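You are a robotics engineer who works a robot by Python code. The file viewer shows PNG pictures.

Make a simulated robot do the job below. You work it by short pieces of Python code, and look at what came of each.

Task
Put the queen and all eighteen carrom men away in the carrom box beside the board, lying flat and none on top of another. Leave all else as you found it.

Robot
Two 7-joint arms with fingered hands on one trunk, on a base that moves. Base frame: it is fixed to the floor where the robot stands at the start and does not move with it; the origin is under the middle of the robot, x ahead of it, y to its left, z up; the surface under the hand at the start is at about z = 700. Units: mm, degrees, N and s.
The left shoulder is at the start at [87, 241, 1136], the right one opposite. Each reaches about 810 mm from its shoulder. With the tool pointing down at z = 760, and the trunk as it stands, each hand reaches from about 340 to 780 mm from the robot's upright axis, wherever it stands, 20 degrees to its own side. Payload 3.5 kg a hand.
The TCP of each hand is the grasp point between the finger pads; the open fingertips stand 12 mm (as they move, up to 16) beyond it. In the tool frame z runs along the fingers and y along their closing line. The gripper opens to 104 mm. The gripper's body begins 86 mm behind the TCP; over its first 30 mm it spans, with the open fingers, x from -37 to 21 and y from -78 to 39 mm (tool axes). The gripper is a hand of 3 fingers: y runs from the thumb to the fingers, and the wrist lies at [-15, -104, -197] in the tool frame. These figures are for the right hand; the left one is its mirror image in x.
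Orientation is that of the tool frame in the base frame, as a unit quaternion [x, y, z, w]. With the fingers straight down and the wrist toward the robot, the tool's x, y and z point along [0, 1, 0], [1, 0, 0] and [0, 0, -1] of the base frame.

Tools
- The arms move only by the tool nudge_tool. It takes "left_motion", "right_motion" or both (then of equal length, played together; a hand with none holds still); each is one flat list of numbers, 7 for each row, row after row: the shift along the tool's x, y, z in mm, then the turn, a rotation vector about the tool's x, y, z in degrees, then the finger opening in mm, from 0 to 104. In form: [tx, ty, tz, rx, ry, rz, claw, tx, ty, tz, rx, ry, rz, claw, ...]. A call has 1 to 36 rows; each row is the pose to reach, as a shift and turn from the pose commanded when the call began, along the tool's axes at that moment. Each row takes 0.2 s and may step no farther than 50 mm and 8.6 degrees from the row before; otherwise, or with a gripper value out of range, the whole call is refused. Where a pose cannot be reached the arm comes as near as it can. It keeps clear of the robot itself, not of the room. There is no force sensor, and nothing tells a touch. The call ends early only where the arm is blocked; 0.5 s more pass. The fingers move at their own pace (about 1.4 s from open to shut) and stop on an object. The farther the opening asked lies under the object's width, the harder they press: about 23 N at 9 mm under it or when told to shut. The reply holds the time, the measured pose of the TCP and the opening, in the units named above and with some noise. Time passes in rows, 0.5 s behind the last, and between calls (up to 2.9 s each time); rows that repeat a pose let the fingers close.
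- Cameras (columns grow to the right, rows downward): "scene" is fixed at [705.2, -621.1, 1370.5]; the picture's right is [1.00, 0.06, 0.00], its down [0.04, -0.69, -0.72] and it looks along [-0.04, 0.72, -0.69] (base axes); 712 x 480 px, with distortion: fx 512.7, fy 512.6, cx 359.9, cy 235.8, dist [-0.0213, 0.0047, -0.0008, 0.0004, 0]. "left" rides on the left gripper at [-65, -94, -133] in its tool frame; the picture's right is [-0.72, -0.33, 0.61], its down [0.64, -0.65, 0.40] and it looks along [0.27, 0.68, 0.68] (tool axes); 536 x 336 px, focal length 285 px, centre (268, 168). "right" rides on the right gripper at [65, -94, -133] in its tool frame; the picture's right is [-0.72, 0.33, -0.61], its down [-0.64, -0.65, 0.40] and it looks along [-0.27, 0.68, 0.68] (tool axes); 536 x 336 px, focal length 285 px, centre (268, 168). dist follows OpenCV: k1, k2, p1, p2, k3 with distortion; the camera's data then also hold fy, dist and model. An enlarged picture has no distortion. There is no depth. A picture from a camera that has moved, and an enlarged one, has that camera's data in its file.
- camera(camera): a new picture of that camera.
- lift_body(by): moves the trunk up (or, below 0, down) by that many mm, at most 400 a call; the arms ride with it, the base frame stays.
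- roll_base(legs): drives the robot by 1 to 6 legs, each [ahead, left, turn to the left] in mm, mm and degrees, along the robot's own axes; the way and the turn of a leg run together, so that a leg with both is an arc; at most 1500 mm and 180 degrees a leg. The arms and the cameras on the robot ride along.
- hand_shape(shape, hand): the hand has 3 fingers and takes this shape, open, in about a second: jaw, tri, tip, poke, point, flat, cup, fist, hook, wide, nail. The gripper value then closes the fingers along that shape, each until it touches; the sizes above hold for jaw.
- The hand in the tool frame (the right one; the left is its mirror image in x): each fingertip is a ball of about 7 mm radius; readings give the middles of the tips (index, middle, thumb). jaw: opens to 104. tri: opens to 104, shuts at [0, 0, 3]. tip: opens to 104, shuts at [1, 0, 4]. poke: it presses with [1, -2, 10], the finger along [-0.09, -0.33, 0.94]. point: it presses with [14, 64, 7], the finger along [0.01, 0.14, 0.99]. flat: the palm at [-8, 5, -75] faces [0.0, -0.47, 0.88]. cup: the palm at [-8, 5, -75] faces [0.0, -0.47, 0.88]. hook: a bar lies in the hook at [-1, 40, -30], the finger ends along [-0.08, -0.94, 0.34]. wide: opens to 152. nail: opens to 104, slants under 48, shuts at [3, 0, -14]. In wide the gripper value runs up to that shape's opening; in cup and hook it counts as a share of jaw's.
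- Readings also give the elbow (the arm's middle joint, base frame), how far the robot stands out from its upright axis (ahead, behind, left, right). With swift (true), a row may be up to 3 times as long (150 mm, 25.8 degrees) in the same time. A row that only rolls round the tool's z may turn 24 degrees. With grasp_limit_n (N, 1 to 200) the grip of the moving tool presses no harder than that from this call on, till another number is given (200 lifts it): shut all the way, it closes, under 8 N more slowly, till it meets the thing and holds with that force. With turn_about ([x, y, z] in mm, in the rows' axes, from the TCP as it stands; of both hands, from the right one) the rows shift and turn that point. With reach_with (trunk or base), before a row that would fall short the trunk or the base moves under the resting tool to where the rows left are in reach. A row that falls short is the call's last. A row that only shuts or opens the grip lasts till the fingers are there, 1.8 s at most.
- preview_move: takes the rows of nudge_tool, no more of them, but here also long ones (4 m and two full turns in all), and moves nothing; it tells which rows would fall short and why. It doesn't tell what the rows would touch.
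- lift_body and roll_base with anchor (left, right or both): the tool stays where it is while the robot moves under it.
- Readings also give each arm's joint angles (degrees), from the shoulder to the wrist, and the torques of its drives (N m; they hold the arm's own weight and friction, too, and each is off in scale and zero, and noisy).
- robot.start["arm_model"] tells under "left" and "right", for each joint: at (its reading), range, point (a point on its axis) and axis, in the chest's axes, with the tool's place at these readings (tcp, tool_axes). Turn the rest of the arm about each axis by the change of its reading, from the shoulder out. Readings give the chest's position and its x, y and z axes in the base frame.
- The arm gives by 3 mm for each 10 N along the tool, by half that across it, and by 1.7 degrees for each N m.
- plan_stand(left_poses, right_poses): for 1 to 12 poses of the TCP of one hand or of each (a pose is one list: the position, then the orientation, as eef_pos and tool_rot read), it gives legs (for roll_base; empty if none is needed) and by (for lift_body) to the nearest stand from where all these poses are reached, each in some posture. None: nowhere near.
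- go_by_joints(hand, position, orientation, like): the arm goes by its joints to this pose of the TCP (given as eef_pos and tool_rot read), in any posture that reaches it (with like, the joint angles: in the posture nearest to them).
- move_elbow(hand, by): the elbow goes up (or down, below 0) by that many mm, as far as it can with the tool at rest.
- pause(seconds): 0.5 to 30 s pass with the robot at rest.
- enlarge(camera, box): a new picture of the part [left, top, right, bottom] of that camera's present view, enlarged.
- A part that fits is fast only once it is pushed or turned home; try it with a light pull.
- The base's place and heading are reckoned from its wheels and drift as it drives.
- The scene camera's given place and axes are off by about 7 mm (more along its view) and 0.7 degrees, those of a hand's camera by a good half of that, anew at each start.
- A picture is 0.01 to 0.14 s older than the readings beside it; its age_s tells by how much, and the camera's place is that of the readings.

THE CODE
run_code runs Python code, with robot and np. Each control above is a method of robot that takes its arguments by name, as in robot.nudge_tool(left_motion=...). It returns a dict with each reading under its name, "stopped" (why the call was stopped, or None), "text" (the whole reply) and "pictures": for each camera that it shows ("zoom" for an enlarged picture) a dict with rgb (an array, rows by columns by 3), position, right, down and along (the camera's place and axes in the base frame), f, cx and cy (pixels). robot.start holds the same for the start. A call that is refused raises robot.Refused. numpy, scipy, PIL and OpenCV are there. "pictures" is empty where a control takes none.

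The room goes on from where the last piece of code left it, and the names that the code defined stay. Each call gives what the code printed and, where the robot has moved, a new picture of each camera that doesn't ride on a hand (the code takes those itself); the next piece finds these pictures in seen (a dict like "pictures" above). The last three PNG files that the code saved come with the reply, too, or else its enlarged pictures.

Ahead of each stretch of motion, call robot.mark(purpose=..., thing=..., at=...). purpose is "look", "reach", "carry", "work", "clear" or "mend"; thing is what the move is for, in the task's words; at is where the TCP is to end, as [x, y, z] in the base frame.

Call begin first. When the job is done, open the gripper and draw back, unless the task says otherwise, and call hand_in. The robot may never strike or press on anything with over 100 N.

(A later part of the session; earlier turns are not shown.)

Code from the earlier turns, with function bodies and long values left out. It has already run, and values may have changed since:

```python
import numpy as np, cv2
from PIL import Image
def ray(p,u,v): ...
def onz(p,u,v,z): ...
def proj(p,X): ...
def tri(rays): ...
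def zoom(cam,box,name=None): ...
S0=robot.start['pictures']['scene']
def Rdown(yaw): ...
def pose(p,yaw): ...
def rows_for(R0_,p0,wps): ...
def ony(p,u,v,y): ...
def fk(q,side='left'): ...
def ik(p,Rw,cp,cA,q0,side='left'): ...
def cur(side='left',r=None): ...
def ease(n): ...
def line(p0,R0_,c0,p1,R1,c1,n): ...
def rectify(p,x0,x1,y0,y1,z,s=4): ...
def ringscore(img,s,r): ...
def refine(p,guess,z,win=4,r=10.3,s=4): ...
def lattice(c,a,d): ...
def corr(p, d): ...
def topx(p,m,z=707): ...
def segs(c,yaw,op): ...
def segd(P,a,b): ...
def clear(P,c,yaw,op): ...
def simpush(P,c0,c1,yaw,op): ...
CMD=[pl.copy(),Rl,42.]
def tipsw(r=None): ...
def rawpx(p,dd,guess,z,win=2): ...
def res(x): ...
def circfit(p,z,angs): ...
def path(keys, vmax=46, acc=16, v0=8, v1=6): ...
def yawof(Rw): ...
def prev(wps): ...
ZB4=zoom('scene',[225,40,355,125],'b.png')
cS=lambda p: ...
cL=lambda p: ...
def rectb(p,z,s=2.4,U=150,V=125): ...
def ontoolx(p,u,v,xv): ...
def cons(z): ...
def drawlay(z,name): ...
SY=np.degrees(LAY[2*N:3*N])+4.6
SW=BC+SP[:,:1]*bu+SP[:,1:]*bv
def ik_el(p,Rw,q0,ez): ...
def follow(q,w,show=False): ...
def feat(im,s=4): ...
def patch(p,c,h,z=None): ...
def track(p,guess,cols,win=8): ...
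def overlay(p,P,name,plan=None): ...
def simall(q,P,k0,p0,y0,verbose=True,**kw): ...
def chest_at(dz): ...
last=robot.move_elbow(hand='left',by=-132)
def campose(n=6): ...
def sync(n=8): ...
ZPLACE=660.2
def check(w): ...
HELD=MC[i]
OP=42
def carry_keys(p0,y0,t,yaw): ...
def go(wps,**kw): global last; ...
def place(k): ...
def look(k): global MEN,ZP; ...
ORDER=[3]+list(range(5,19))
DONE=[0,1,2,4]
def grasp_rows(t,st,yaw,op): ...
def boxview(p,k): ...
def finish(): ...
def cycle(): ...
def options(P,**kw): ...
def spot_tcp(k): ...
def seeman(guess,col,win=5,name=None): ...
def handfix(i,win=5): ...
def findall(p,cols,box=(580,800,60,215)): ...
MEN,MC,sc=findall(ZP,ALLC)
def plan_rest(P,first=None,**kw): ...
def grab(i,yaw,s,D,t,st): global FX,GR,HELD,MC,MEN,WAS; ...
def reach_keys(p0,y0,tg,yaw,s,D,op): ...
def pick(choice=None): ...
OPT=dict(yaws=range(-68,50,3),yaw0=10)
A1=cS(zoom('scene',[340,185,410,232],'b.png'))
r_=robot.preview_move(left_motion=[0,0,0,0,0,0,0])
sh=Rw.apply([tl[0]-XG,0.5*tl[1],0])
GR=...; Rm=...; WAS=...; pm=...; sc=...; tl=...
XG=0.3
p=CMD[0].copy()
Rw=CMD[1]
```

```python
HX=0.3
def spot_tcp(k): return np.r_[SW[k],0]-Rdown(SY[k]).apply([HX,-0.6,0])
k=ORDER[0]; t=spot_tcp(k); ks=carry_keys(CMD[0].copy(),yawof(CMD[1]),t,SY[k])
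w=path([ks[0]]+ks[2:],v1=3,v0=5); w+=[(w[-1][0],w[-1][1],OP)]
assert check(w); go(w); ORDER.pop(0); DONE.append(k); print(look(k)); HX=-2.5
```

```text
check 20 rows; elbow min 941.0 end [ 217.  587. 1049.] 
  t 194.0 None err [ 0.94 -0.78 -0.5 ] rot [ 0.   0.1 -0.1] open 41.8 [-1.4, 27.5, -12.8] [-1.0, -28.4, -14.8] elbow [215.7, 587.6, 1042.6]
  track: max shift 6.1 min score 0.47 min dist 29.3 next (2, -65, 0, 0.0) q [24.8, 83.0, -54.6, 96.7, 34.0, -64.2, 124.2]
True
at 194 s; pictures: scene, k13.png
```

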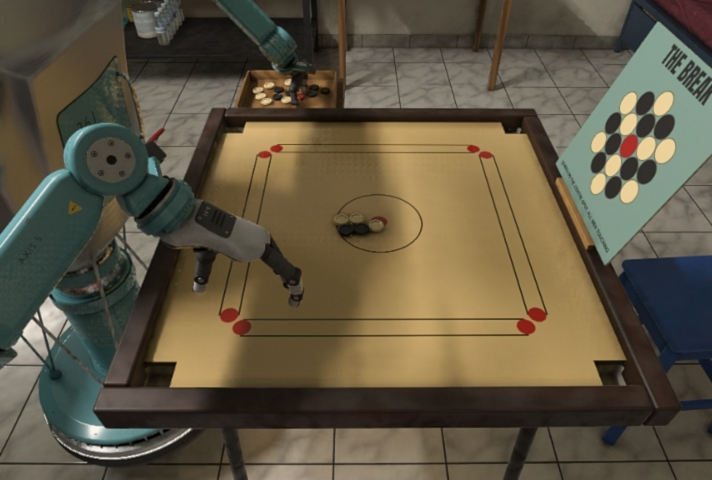

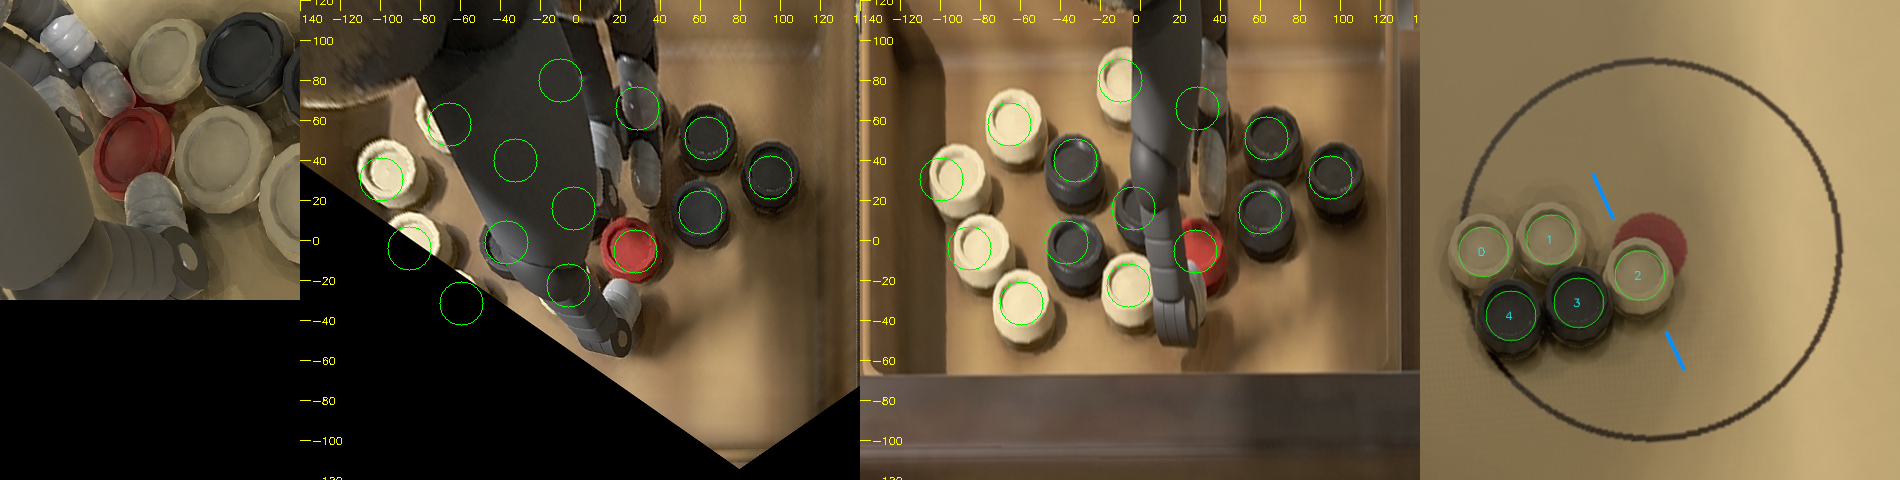

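```python
def grab(i,yaw,s,D,t,st):
    global MEN,MC,HELD,GR,WAS,FX,HX
    off,tl,sc,FX=handfix(i); Rw=CMD[1]
    t2=CMD[0]+Rw.apply([tl[0]-XG,tl[1]+0.3,0]); t2[2]=0; dlt=t2-t
    print('  hand camera: offset',off,'tool',tl,'score',round(sc,2),'correction',dlt[:2])
    if not(sc>.09 and np.linalg.norm(dlt)<6.5): Image.fromarray(FX).save('fx.png'); raise RuntimeError('hand camera fit')
    st2=st+dlt
    go([(st2+[0,0,699],Rw,OP)]+([(st2+[0,0,695.5],Rw,OP)] if D else [(st2+[0,0,694.5],Rw,OP)])+grasp_rows(t2,st2,yaw,OP)[:-1])
    WAS=MEN[i].copy(); HELD=MC[i]; MEN=np.delete(simpush(MEN,st[:2],t[:2],yaw,41) if D else MEN,i,0); MC=MC[:i]+MC[i+1:]
    pm,Rm=cur(); m,tl,sc,FX=seeman(pm[:2],HELD,win=6); print('  between the tips at',tl,round(sc,2))
    assert sc>.12 and abs(tl[0])<6
    w=[]; p=CMD[0]
    if not -1.3<tl[0]<2.1: p=p+Rw.apply([0.75*(tl[0]-XG),0,0]); w=[(p,Rw,OP)]
    go(w+[(p,Rw,0)],grasp_limit_n=5)
    if last['left_opening']>28: go([(CMD[0],CMD[1],0)])
    pm,Rm=cur(); m,tl,sc,_=seeman((pm+Rm.apply([-2,0,0]))[:2],HELD,win=9); print('  held at',tl,round(sc,2))
    GR=zoom('left',[200,140,380,300])['rgb'].copy(); GR[:90,60:150]=cv2.resize(FX,(90,90)); HX=0.5*(tl[0]-2.5)
    if not (23.5<last['left_opening']<=28 and -7.5<tl[0]<4.5): Image.fromarray(GR).save('grip.png'); raise RuntimeError('grip')
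plan_rest(MEN,**OPT)
for _ in range(2):
    if not cycle(): print('look!'); break
```

```text
14 [686. 110.] y-65 D0 c1 e0 el[433. 370. 949.] | e0 el[ 170.  593. 1120.] q[  41.   99. -101.  113.  -29.  -33.  140.]
15 [618. 120.] y49 D5 c9 e0 el[416. 307. 909.] | e0 el[ 177.  593. 1101.] q[  57.   96. -105.  106.  -22.  -20.  121.]
16 [650. 124.] y7 D0 c-2 e0 el[414. 372. 924.] | e0 el[ 214.  589. 1065.] q[ 42.  86. -77.  95.  22. -38. 106.]
17 [660.  95.] y-53 D0 c0 e0 el[430. 393. 957.] | e0 el[ 167.  592. 1079.] q[ 106.   97. -146.   94.   11.   -3.   77.]
18 [630.  92.] y10 D0 c-2 e0 el[436. 349. 946.] | e0 el[ 211.  591. 1073.] q[ 57.  88. -95. 101.  13. -35. 108.]
pick 2 w at [686.   109.75] yaw -65 side 0 D 0.0 clear 6.2
check 25 rows; elbow min 941.0 end [429. 366. 941.] 
  t 199.4 None err [ 0.3  -1.35  1.1 ] rot [ 0.   0.  -0.3] open 41.8 [-1.2, 27.9, -14.6] [-1.0, -28.4, -14.8] elbow [432.6, 375.2, 946.2]
  hand camera: offset [ 2.25 -4.  ] tool [0.39 3.1  1.1 ] score 0.21 correction [ 1.52 -3.04]
  t 200.2 None err [0.68 0.79 0.5 ] rot [ 0.1  0.1 -0. ] open 41.8 [-1.2, 27.9, -14.6] [-1.0, -28.4, -14.8] elbow [432.8, 368.0, 937.9]
  between the tips at [ -0.6    3.01 -11.21] 0.2
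  t 201.7 None err [0.98 1.09 0.2 ] rot [ 0.1  0.1 -0. ] open 25.6 [-1.6, 18.3, -13.8] [-3.0, -22.0, -14.9] elbow [432.8, 368.0, 937.9]
  held at [ -2.04   2.99 -11.5 ] 0.16
check 20 rows; elbow min 946.0 end [ 172.  593. 1121.] 
  t 207.0 None err [ 1.04 -1.11  0.3 ] rot [-0.1 -0.1 -0.2] open 41.6 [-1.6, 28.6, -14.0] [-1.4, -29.6, -14.8] elbow [171.3, 594.0, 1122.5]
  track: max shift 2.0 min score 0.49 min dist 30.0 next (0, 49, 1, np.float64(5.0)) q [38.1, 99.3, -97.8, 112.8, -29.9, -33.2, 141.1]
  left behind? [0.08] False
pick 0 w at [617.75 120.  ] yaw 49 side 1 D 5.0 clear -2.8
check 17 rows; elbow min 905.0 end [413. 301. 905.] 
  t 210.7 None err [-0.68  0.62 -0.2 ] rot [0.  0.  0.1] open 41.6 [-1.6, 28.6, -14.0] [-1.4, -29.6, -14.8] elbow [416.2, 309.2, 904.1]
  hand camera: offset [-1.5  -1.25] tool [-5.37 -2.16 -0.2 ] score 0.25 correction [-0.71 -1.85]
  t 211.9 None err [ 1.56 -1.05  0.1 ] rot [-0.  -0.1  0.1] open 41.7 [-1.6, 28.6, -14.0] [-1.4, -29.6, -14.8] elbow [417.7, 299.1, 903.5]
  between the tips at [  3.34   0.07 -11.61] 0.24
  t 213.2 None err [ 1.28  0.45 -0.6 ] rot [-0.  -0.1  0.1] open 26.6 [-2.5, 18.5, -14.0] [-2.2, -23.5, -15.2] elbow [413.8, 302.3, 901.7]
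  held at [ -0.07  -0.03 -12.3 ] 0.22
check 17 rows; elbow min 906.0 end [ 178.  593. 1101.] 
  t 217.8 None err [-1.64  0.22  1.7 ] rot [0.2 0.  0.1] open 42.1 [-0.9, 28.0, -14.0] [-0.6, -29.7, -13.6] elbow [176.1, 592.6, 1102.1]
  track: max shift 1.1 min score 0.49 min dist 30.2 next (0, 7, 0, 0.0) q [55.9, 96.6, -104.0, 106.6, -22.3, -19.6, 121.4]
  left behind? [0.38] True
look!
at 218 s; pictures: scene, k14.png, k15.png
```

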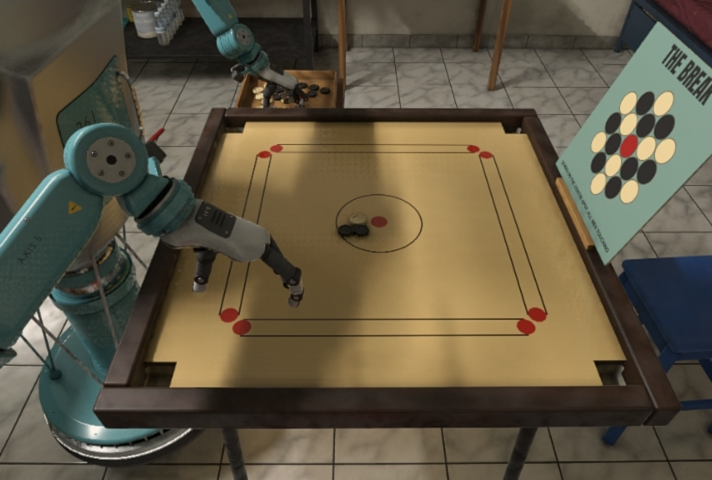

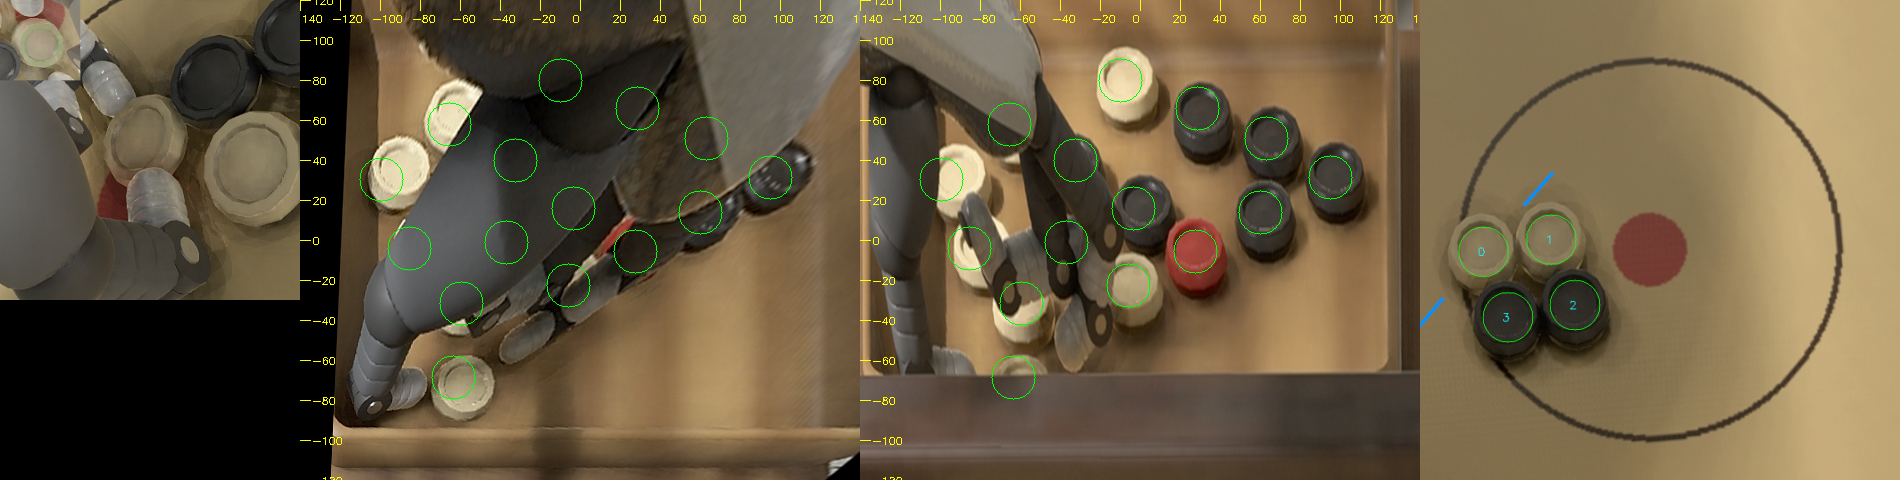

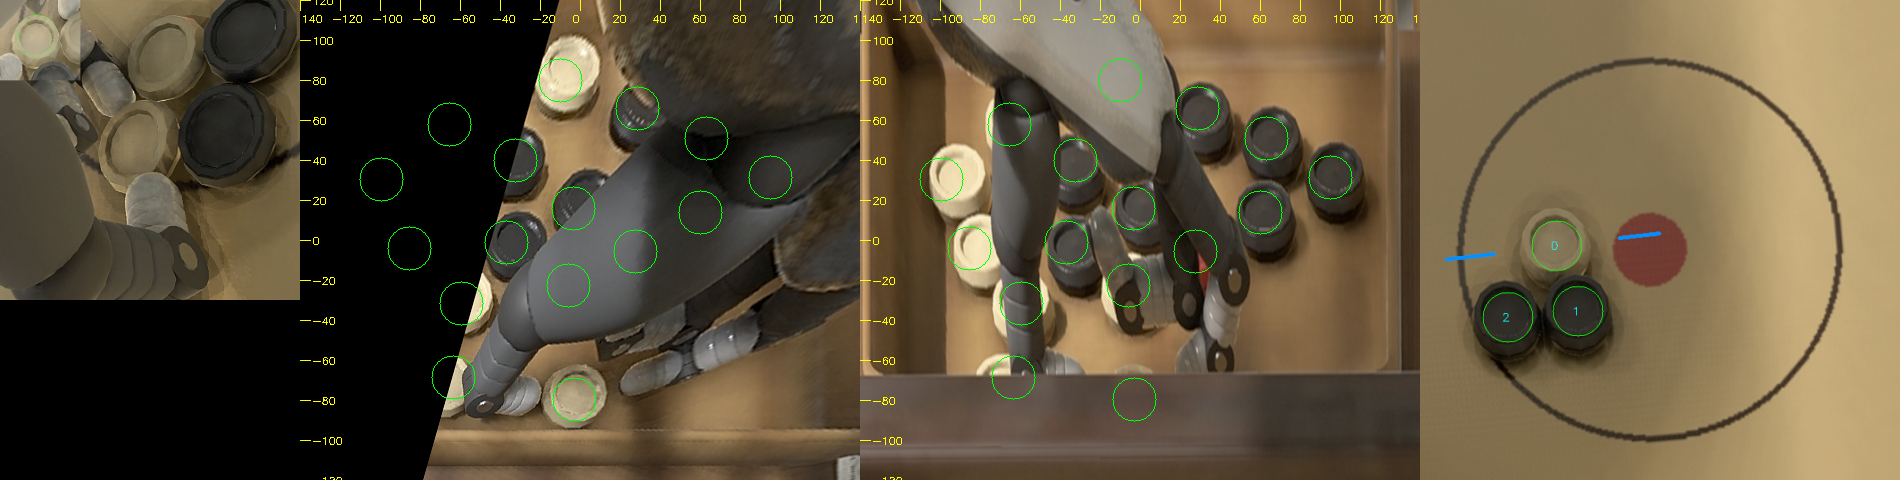

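```python
def finish():
    k=ORDER[0]; place(k); ORDER.pop(0); DONE.append(k)
    good=look(k)
    ZQ=cS(zoom('scene',[312,175,446,265])); m,sc=track(ZQ,[WAS],[HELD],win=6)
    left=sc[0]>(.55 if HELD=='w' else .4) and (len(MEN)==0 or np.linalg.norm(MEN-m[0],axis=1).min()>26)
    print('  left behind?',sc.round(2),left)
    return good and not left
for _ in range(3):
    if not cycle(): print('look!'); break
```

```text
pick 0 w at [649.6  122.51] yaw 7 side 0 D 0.0 clear 6.4
check 16 rows; elbow min 921.0 end [413. 370. 921.] 
  t 221.2 None err [ 1.1  -0.11 -1.  ] rot [0.3 0.3 0.1] open 42.1 [-0.9, 28.0, -14.0] [-0.6, -29.7, -13.6] elbow [414.2, 369.1, 915.0]
  hand camera: offset [ 0.   -0.75] tool [-0.45 -1.47 -0.99] score 0.23 correction [-1.07 -0.89]
  t 222.1 None err [2.08 0.57 0.2 ] rot [ 0.1 -0.1 -0.1] open 42.1 [-0.9, 28.0, -14.0] [-0.9, -29.2, -13.9] elbow [410.4, 366.1, 912.7]
  between the tips at [ -1.76  -1.96 -11.51] 0.23
  t 223.0 None err [ 1.49  0.81 -1.  ] rot [ 0.1  0.1 -0.1] open 31.8 [-2.2, 20.8, -13.9] [-0.9, -24.7, -15.8] elbow [409.2, 367.7, 909.5]
  t 223.8 None err [ 1.29  0.71 -1.2 ] rot [ 0.1  0.1 -0.1] open 26.9 [-2.7, 14.0, -14.1] [-0.8, -28.0, -14.9] elbow [409.2, 367.7, 909.5]
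  held at [  0.32  -6.54 -12.89] 0.2
check 18 rows; elbow min 916.0 end [ 213.  589. 1064.] 
  t 228.5 None err [0.95 0.51 0.5 ] rot [ 0.1  0.1 -0. ] open 42.6 [-1.3, 28.6, -14.7] [-1.7, -29.2, -14.8] elbow [212.7, 588.5, 1065.7]
  track: max shift 0.0 min score 0.48 min dist 31.0 next (0, -53, 0, 0.0) q [32.1, 86.7, -66.6, 95.4, 22.2, -38.4, 105.3]
  left behind? [0.3] False
pick 0 b at [659.15  93.84] yaw -53 side 0 D 0.0 clear 6.3
check 19 rows; elbow min 940.0 end [420. 387. 940.] 
  t 232.5 None err [ 1.05  0.76 -0.4 ] rot [0.2 0.1 0.1] open 42.6 [-1.3, 28.6, -14.7] [-1.7, -29.2, -14.8] elbow [427.0, 389.7, 945.2]
  hand camera: offset [ 3.   -2.75] tool [-0.8   3.8  -0.42] score 0.25 correction [ 1.59 -3.94]
  t 233.3 None err [ 0.26 -0.7   0.2 ] rot [ 0.1 -0.1  0.1] open 42.6 [-1.3, 28.6, -14.7] [-1.7, -29.2, -14.8] elbow [424.0, 384.8, 936.7]
  between the tips at [  0.83  -0.66 -11.5 ] 0.25
  t 234.6 None err [-0.34 -1.1  -0.3 ] rot [ 0.1 -0.1  0.1] open 25.9 [-1.7, 18.8, -13.9] [-2.1, -21.6, -15.0] elbow [424.0, 384.8, 936.7]
  held at [  1.43   0.05 -12.  ] 0.23
check 19 rows; elbow min 946.0 end [ 169.  592. 1080.] 
  t 239.5 None err [ 0.36  0.71 -0.4 ] rot [ 0.1  0.1 -0.1] open 41.8 [-1.3, 28.0, -14.0] [-1.2, -28.4, -15.3] elbow [173.0, 592.1, 1081.5]
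  track: max shift 0.0 min score 0.49 min dist 99.0 next (0, 10, 0, 0.0) q [96.2, 96.2, -136.4, 94.6, -1.4, -3.1, 90.3]
  left behind? [0.05] False
pick 0 b at [628.23  91.25] yaw 10 side 0 D 0.0 clear 99.0
check 17 rows; elbow min 918.0 end [418. 346. 918.] 
  t 243.2 None err [ 1.57 -0.65  0.5 ] rot [ 0.   0.4 -0. ] open 42.0 [-1.3, 28.0, -14.0] [-1.2, -28.4, -15.3] elbow [419.2, 345.8, 915.7]
  hand camera: offset [ 0.75 -1.5 ] tool [-0.65 -1.25  0.51] score 0.25 correction [-0.77 -1.1 ]
  t 244.1 None err [ 1.43 -0.05  0.8 ] rot [ 0.1  0.2 -0. ] open 42.0 [-1.3, 28.0, -14.0] [-1.2, -28.4, -15.3] elbow [417.9, 345.5, 908.9]
  between the tips at [ -0.47  -0.13 -10.9 ] 0.26
  t 245.6 None err [ 1.33 -0.05  1.1 ] rot [ 0.1  0.2 -0. ] open 25.0 [-2.8, 18.5, -13.8] [-2.5, -22.3, -14.6] elbow [417.9, 345.5, 908.9]
  held at [ -0.3    0.51 -10.6 ] 0.23
check 18 rows; elbow min 914.0 end [ 208.  591. 1071.] 
  t 250.3 None err [0.41 0.1  0.8 ] rot [-0.1 -0.1 -0.1] open 43.4 [-1.5, 27.9, -13.9] [-1.4, -27.9, -15.1] elbow [209.1, 591.2, 1070.9]
  left behind? [0.2] False
at 250 s; pictures: scene, k16.png, k17.png, k18.png
```

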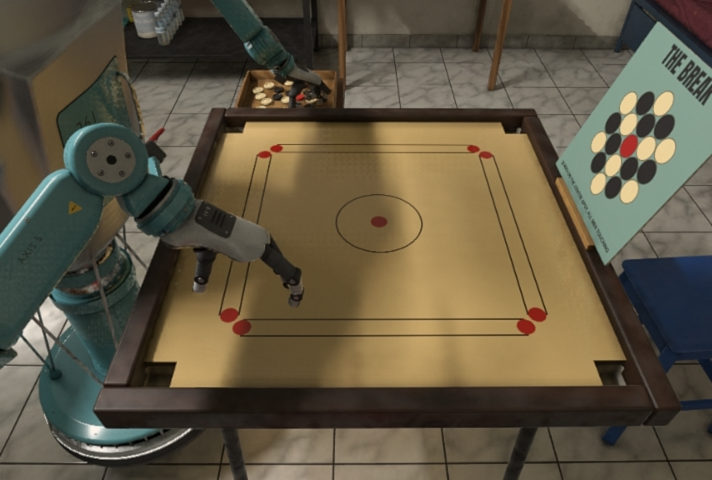

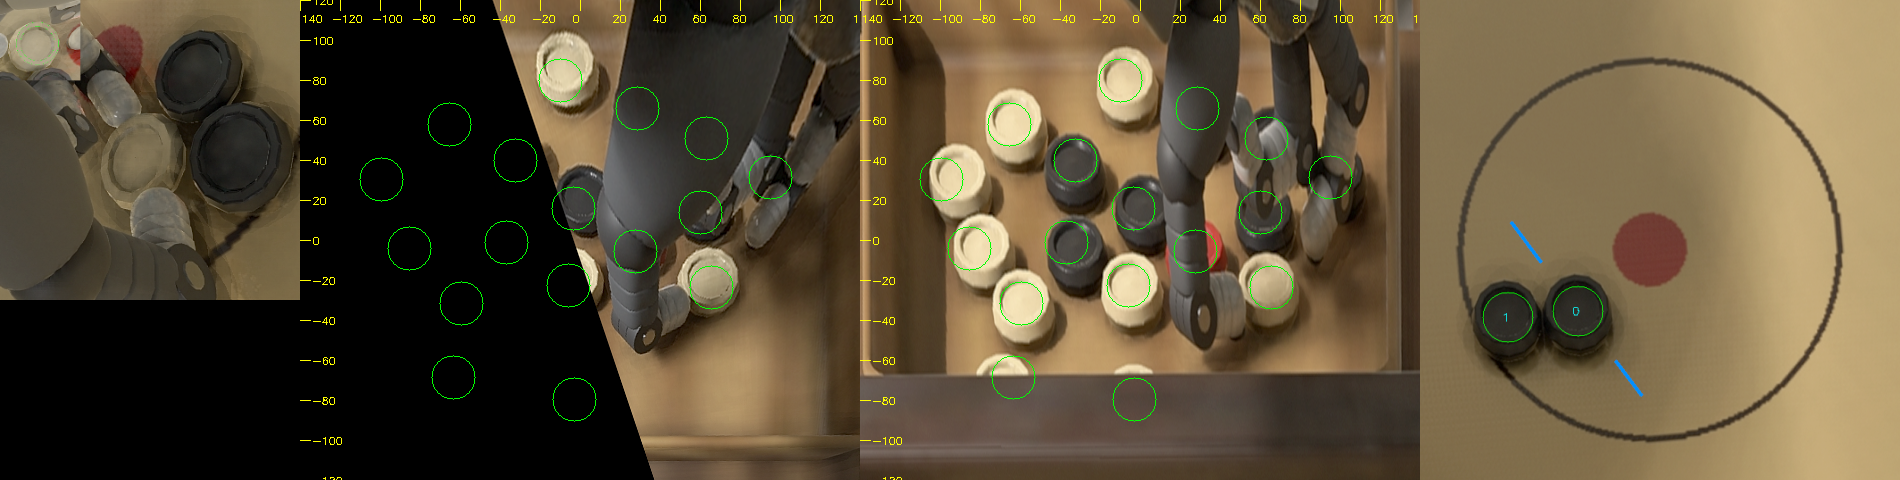

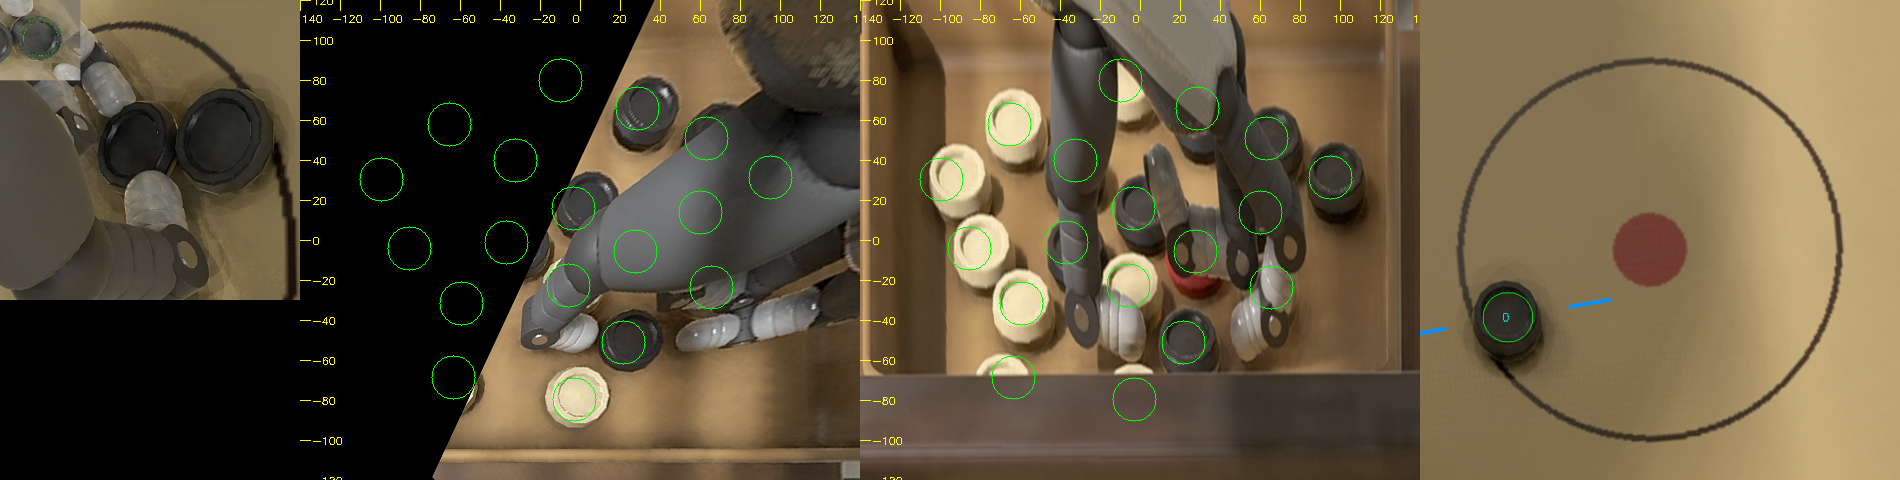

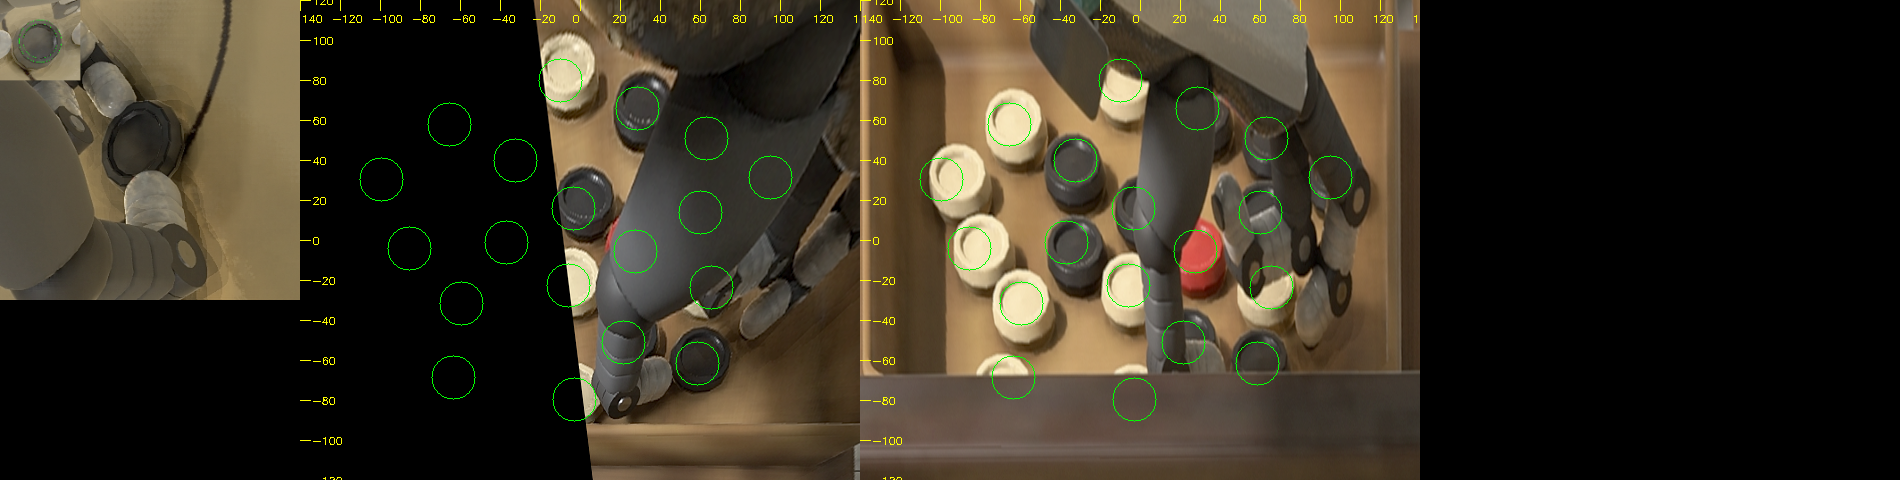

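```python
p=CMD[0].copy(); y0=yawof(CMD[1]); pz=p*[1,1,0]; e=np.array([335,700,850.])
w=path([(p,y0,OP),(pz+[0,0,680],y0,OP),(pz+[-2,1,712],y0,OP),(pz*.75+e*[.25,.25,0]+[0,0,780],y0,OP),(e,y0,OP)],v0=5)
w=[(a,b,104 if a[2]>745 else OP) for a,b,c in w]
assert check(w)
robot.mark(purpose="clear",thing="carrom box",at=[float(v) for v in e])
go(w)
Zl=cL(zoom('left',[230,60,536,336])); Zs=cS(zoom('scene',[230,58,345,115],'b.png'))
im=rectb(Zl,667.5,s=3.4); Image.fromarray((255*(im/255)**.8).astype(np.uint8)).save('a.png')
Image.fromarray(robot.camera(camera='left')['pictures']['left']['rgb']).resize((1072,672),Image.LANCZOS).save('c.png')
```

```text
check 9 rows; elbow min 1079.0 end [ 103.  536. 1262.] 
  t 252.5 None err [-0.8  1.   1.9] rot [-0.1 -0.1 -0.2] open 98.3 [-0.6, 53.2, 4.1] [-0.2, -60.3, 1.7] elbow [103.2, 532.5, 1259.6]
at 253 s; pictures: scene, b.png, a.png, c.png
```

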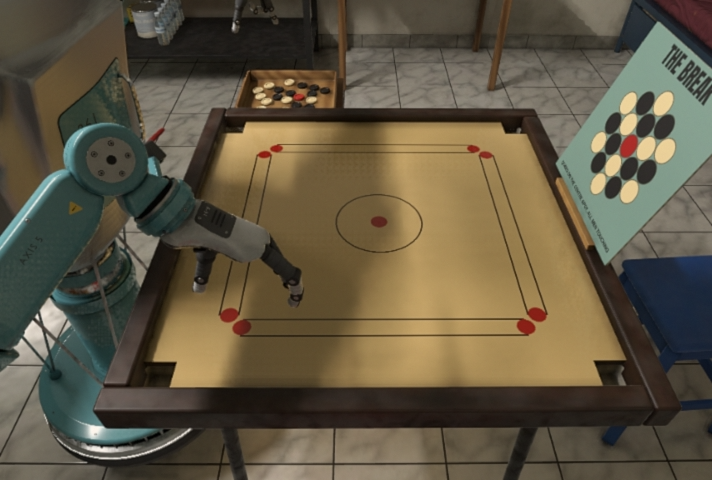

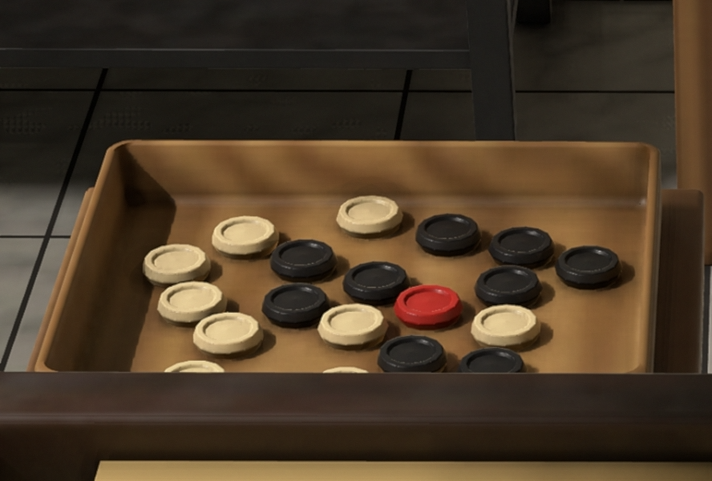

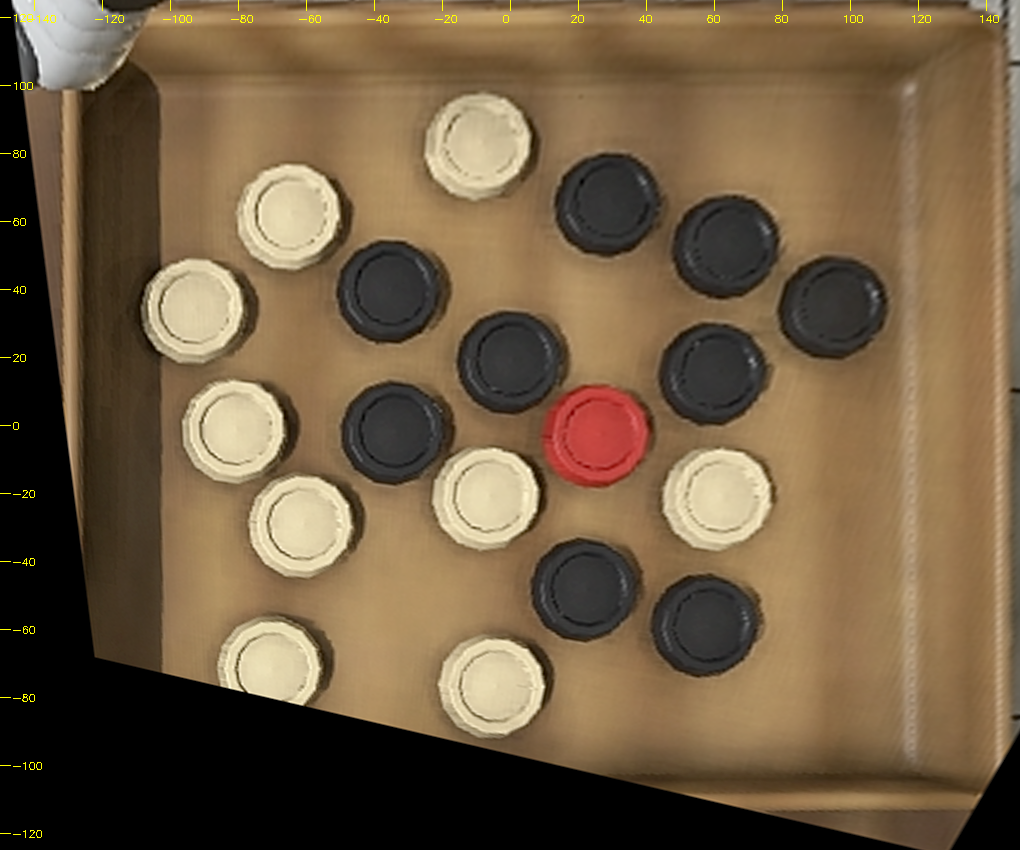

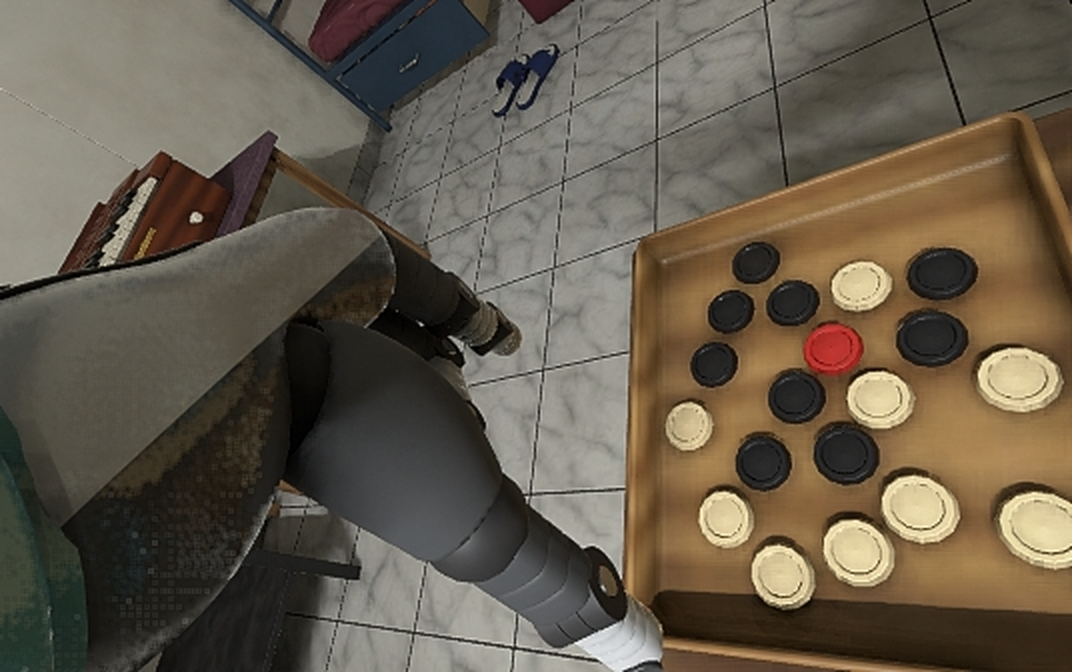

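```python
S1=robot.camera(camera='scene')['pictures']['scene']
_=zoom('scene',[195,200,295,267],'a.png')
Rr=robot.camera(camera='right')['pictures']['right']; sk=onz(cS(S0),245,237,705); print(sk,proj(Rr,sk))
d=np.abs(cv2.GaussianBlur(S1['rgb'],(0,0),.7).astype(int)-cv2.GaussianBlur(S0['rgb'],(0,0),.7).astype(int)).max(2)
Image.fromarray(np.clip(d*4,0,255).astype(np.uint8)).save('b.png')
Image.fromarray(np.hstack([rectb(cS(ZB4),689),rectb(Zs,689)])).save('c.png')
```

```text
[442.48  56.   705.  ] [[-380.1  150.8]]
at 253 s; pictures: a.png, b.png, c.png
```

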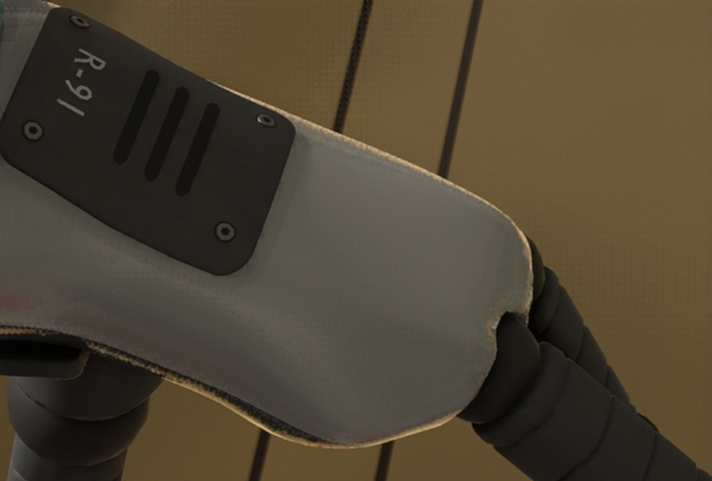

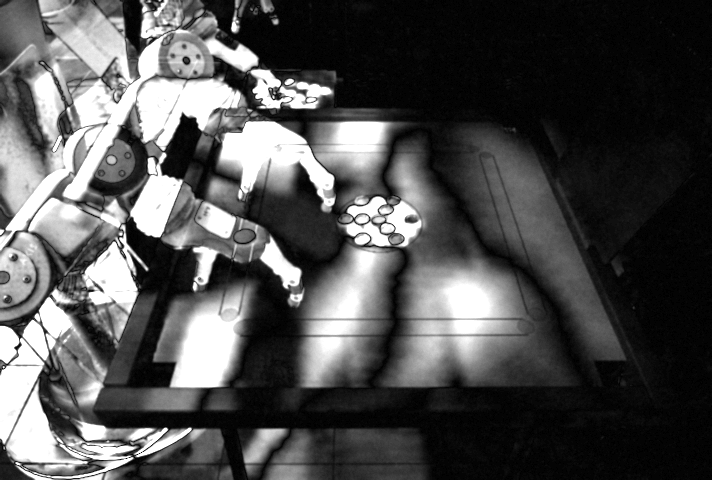

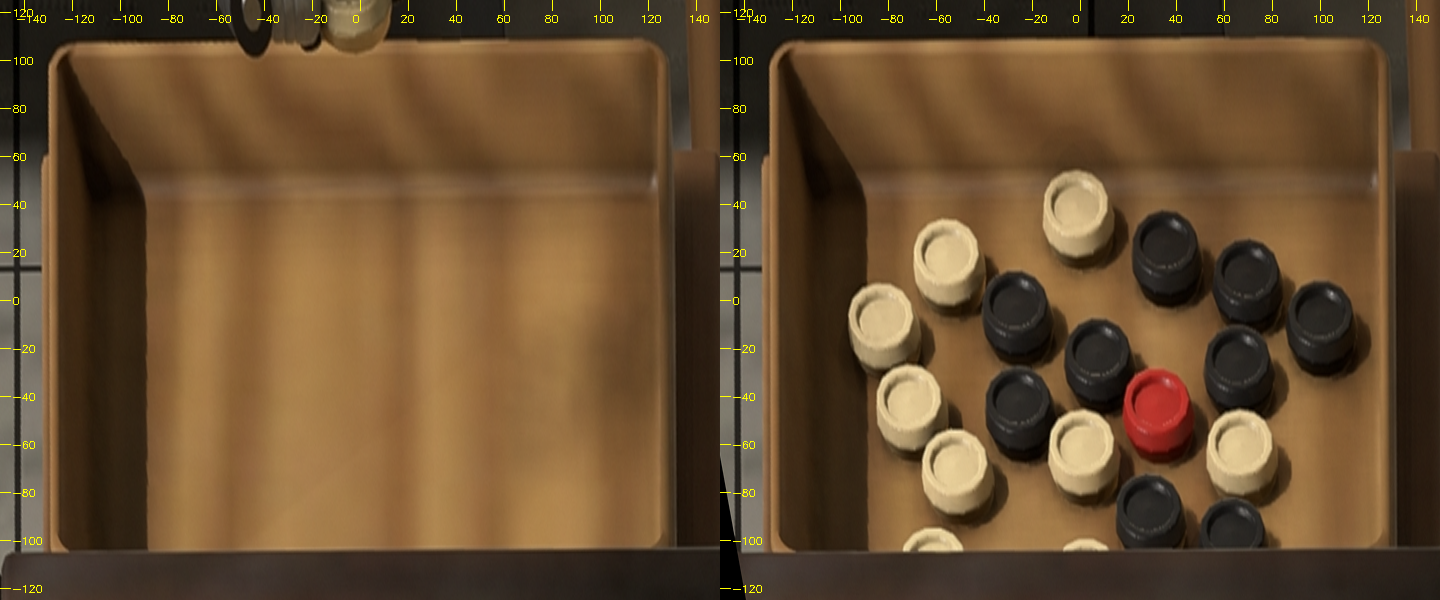

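Request:
hand_in()

```text
Handed in.
```

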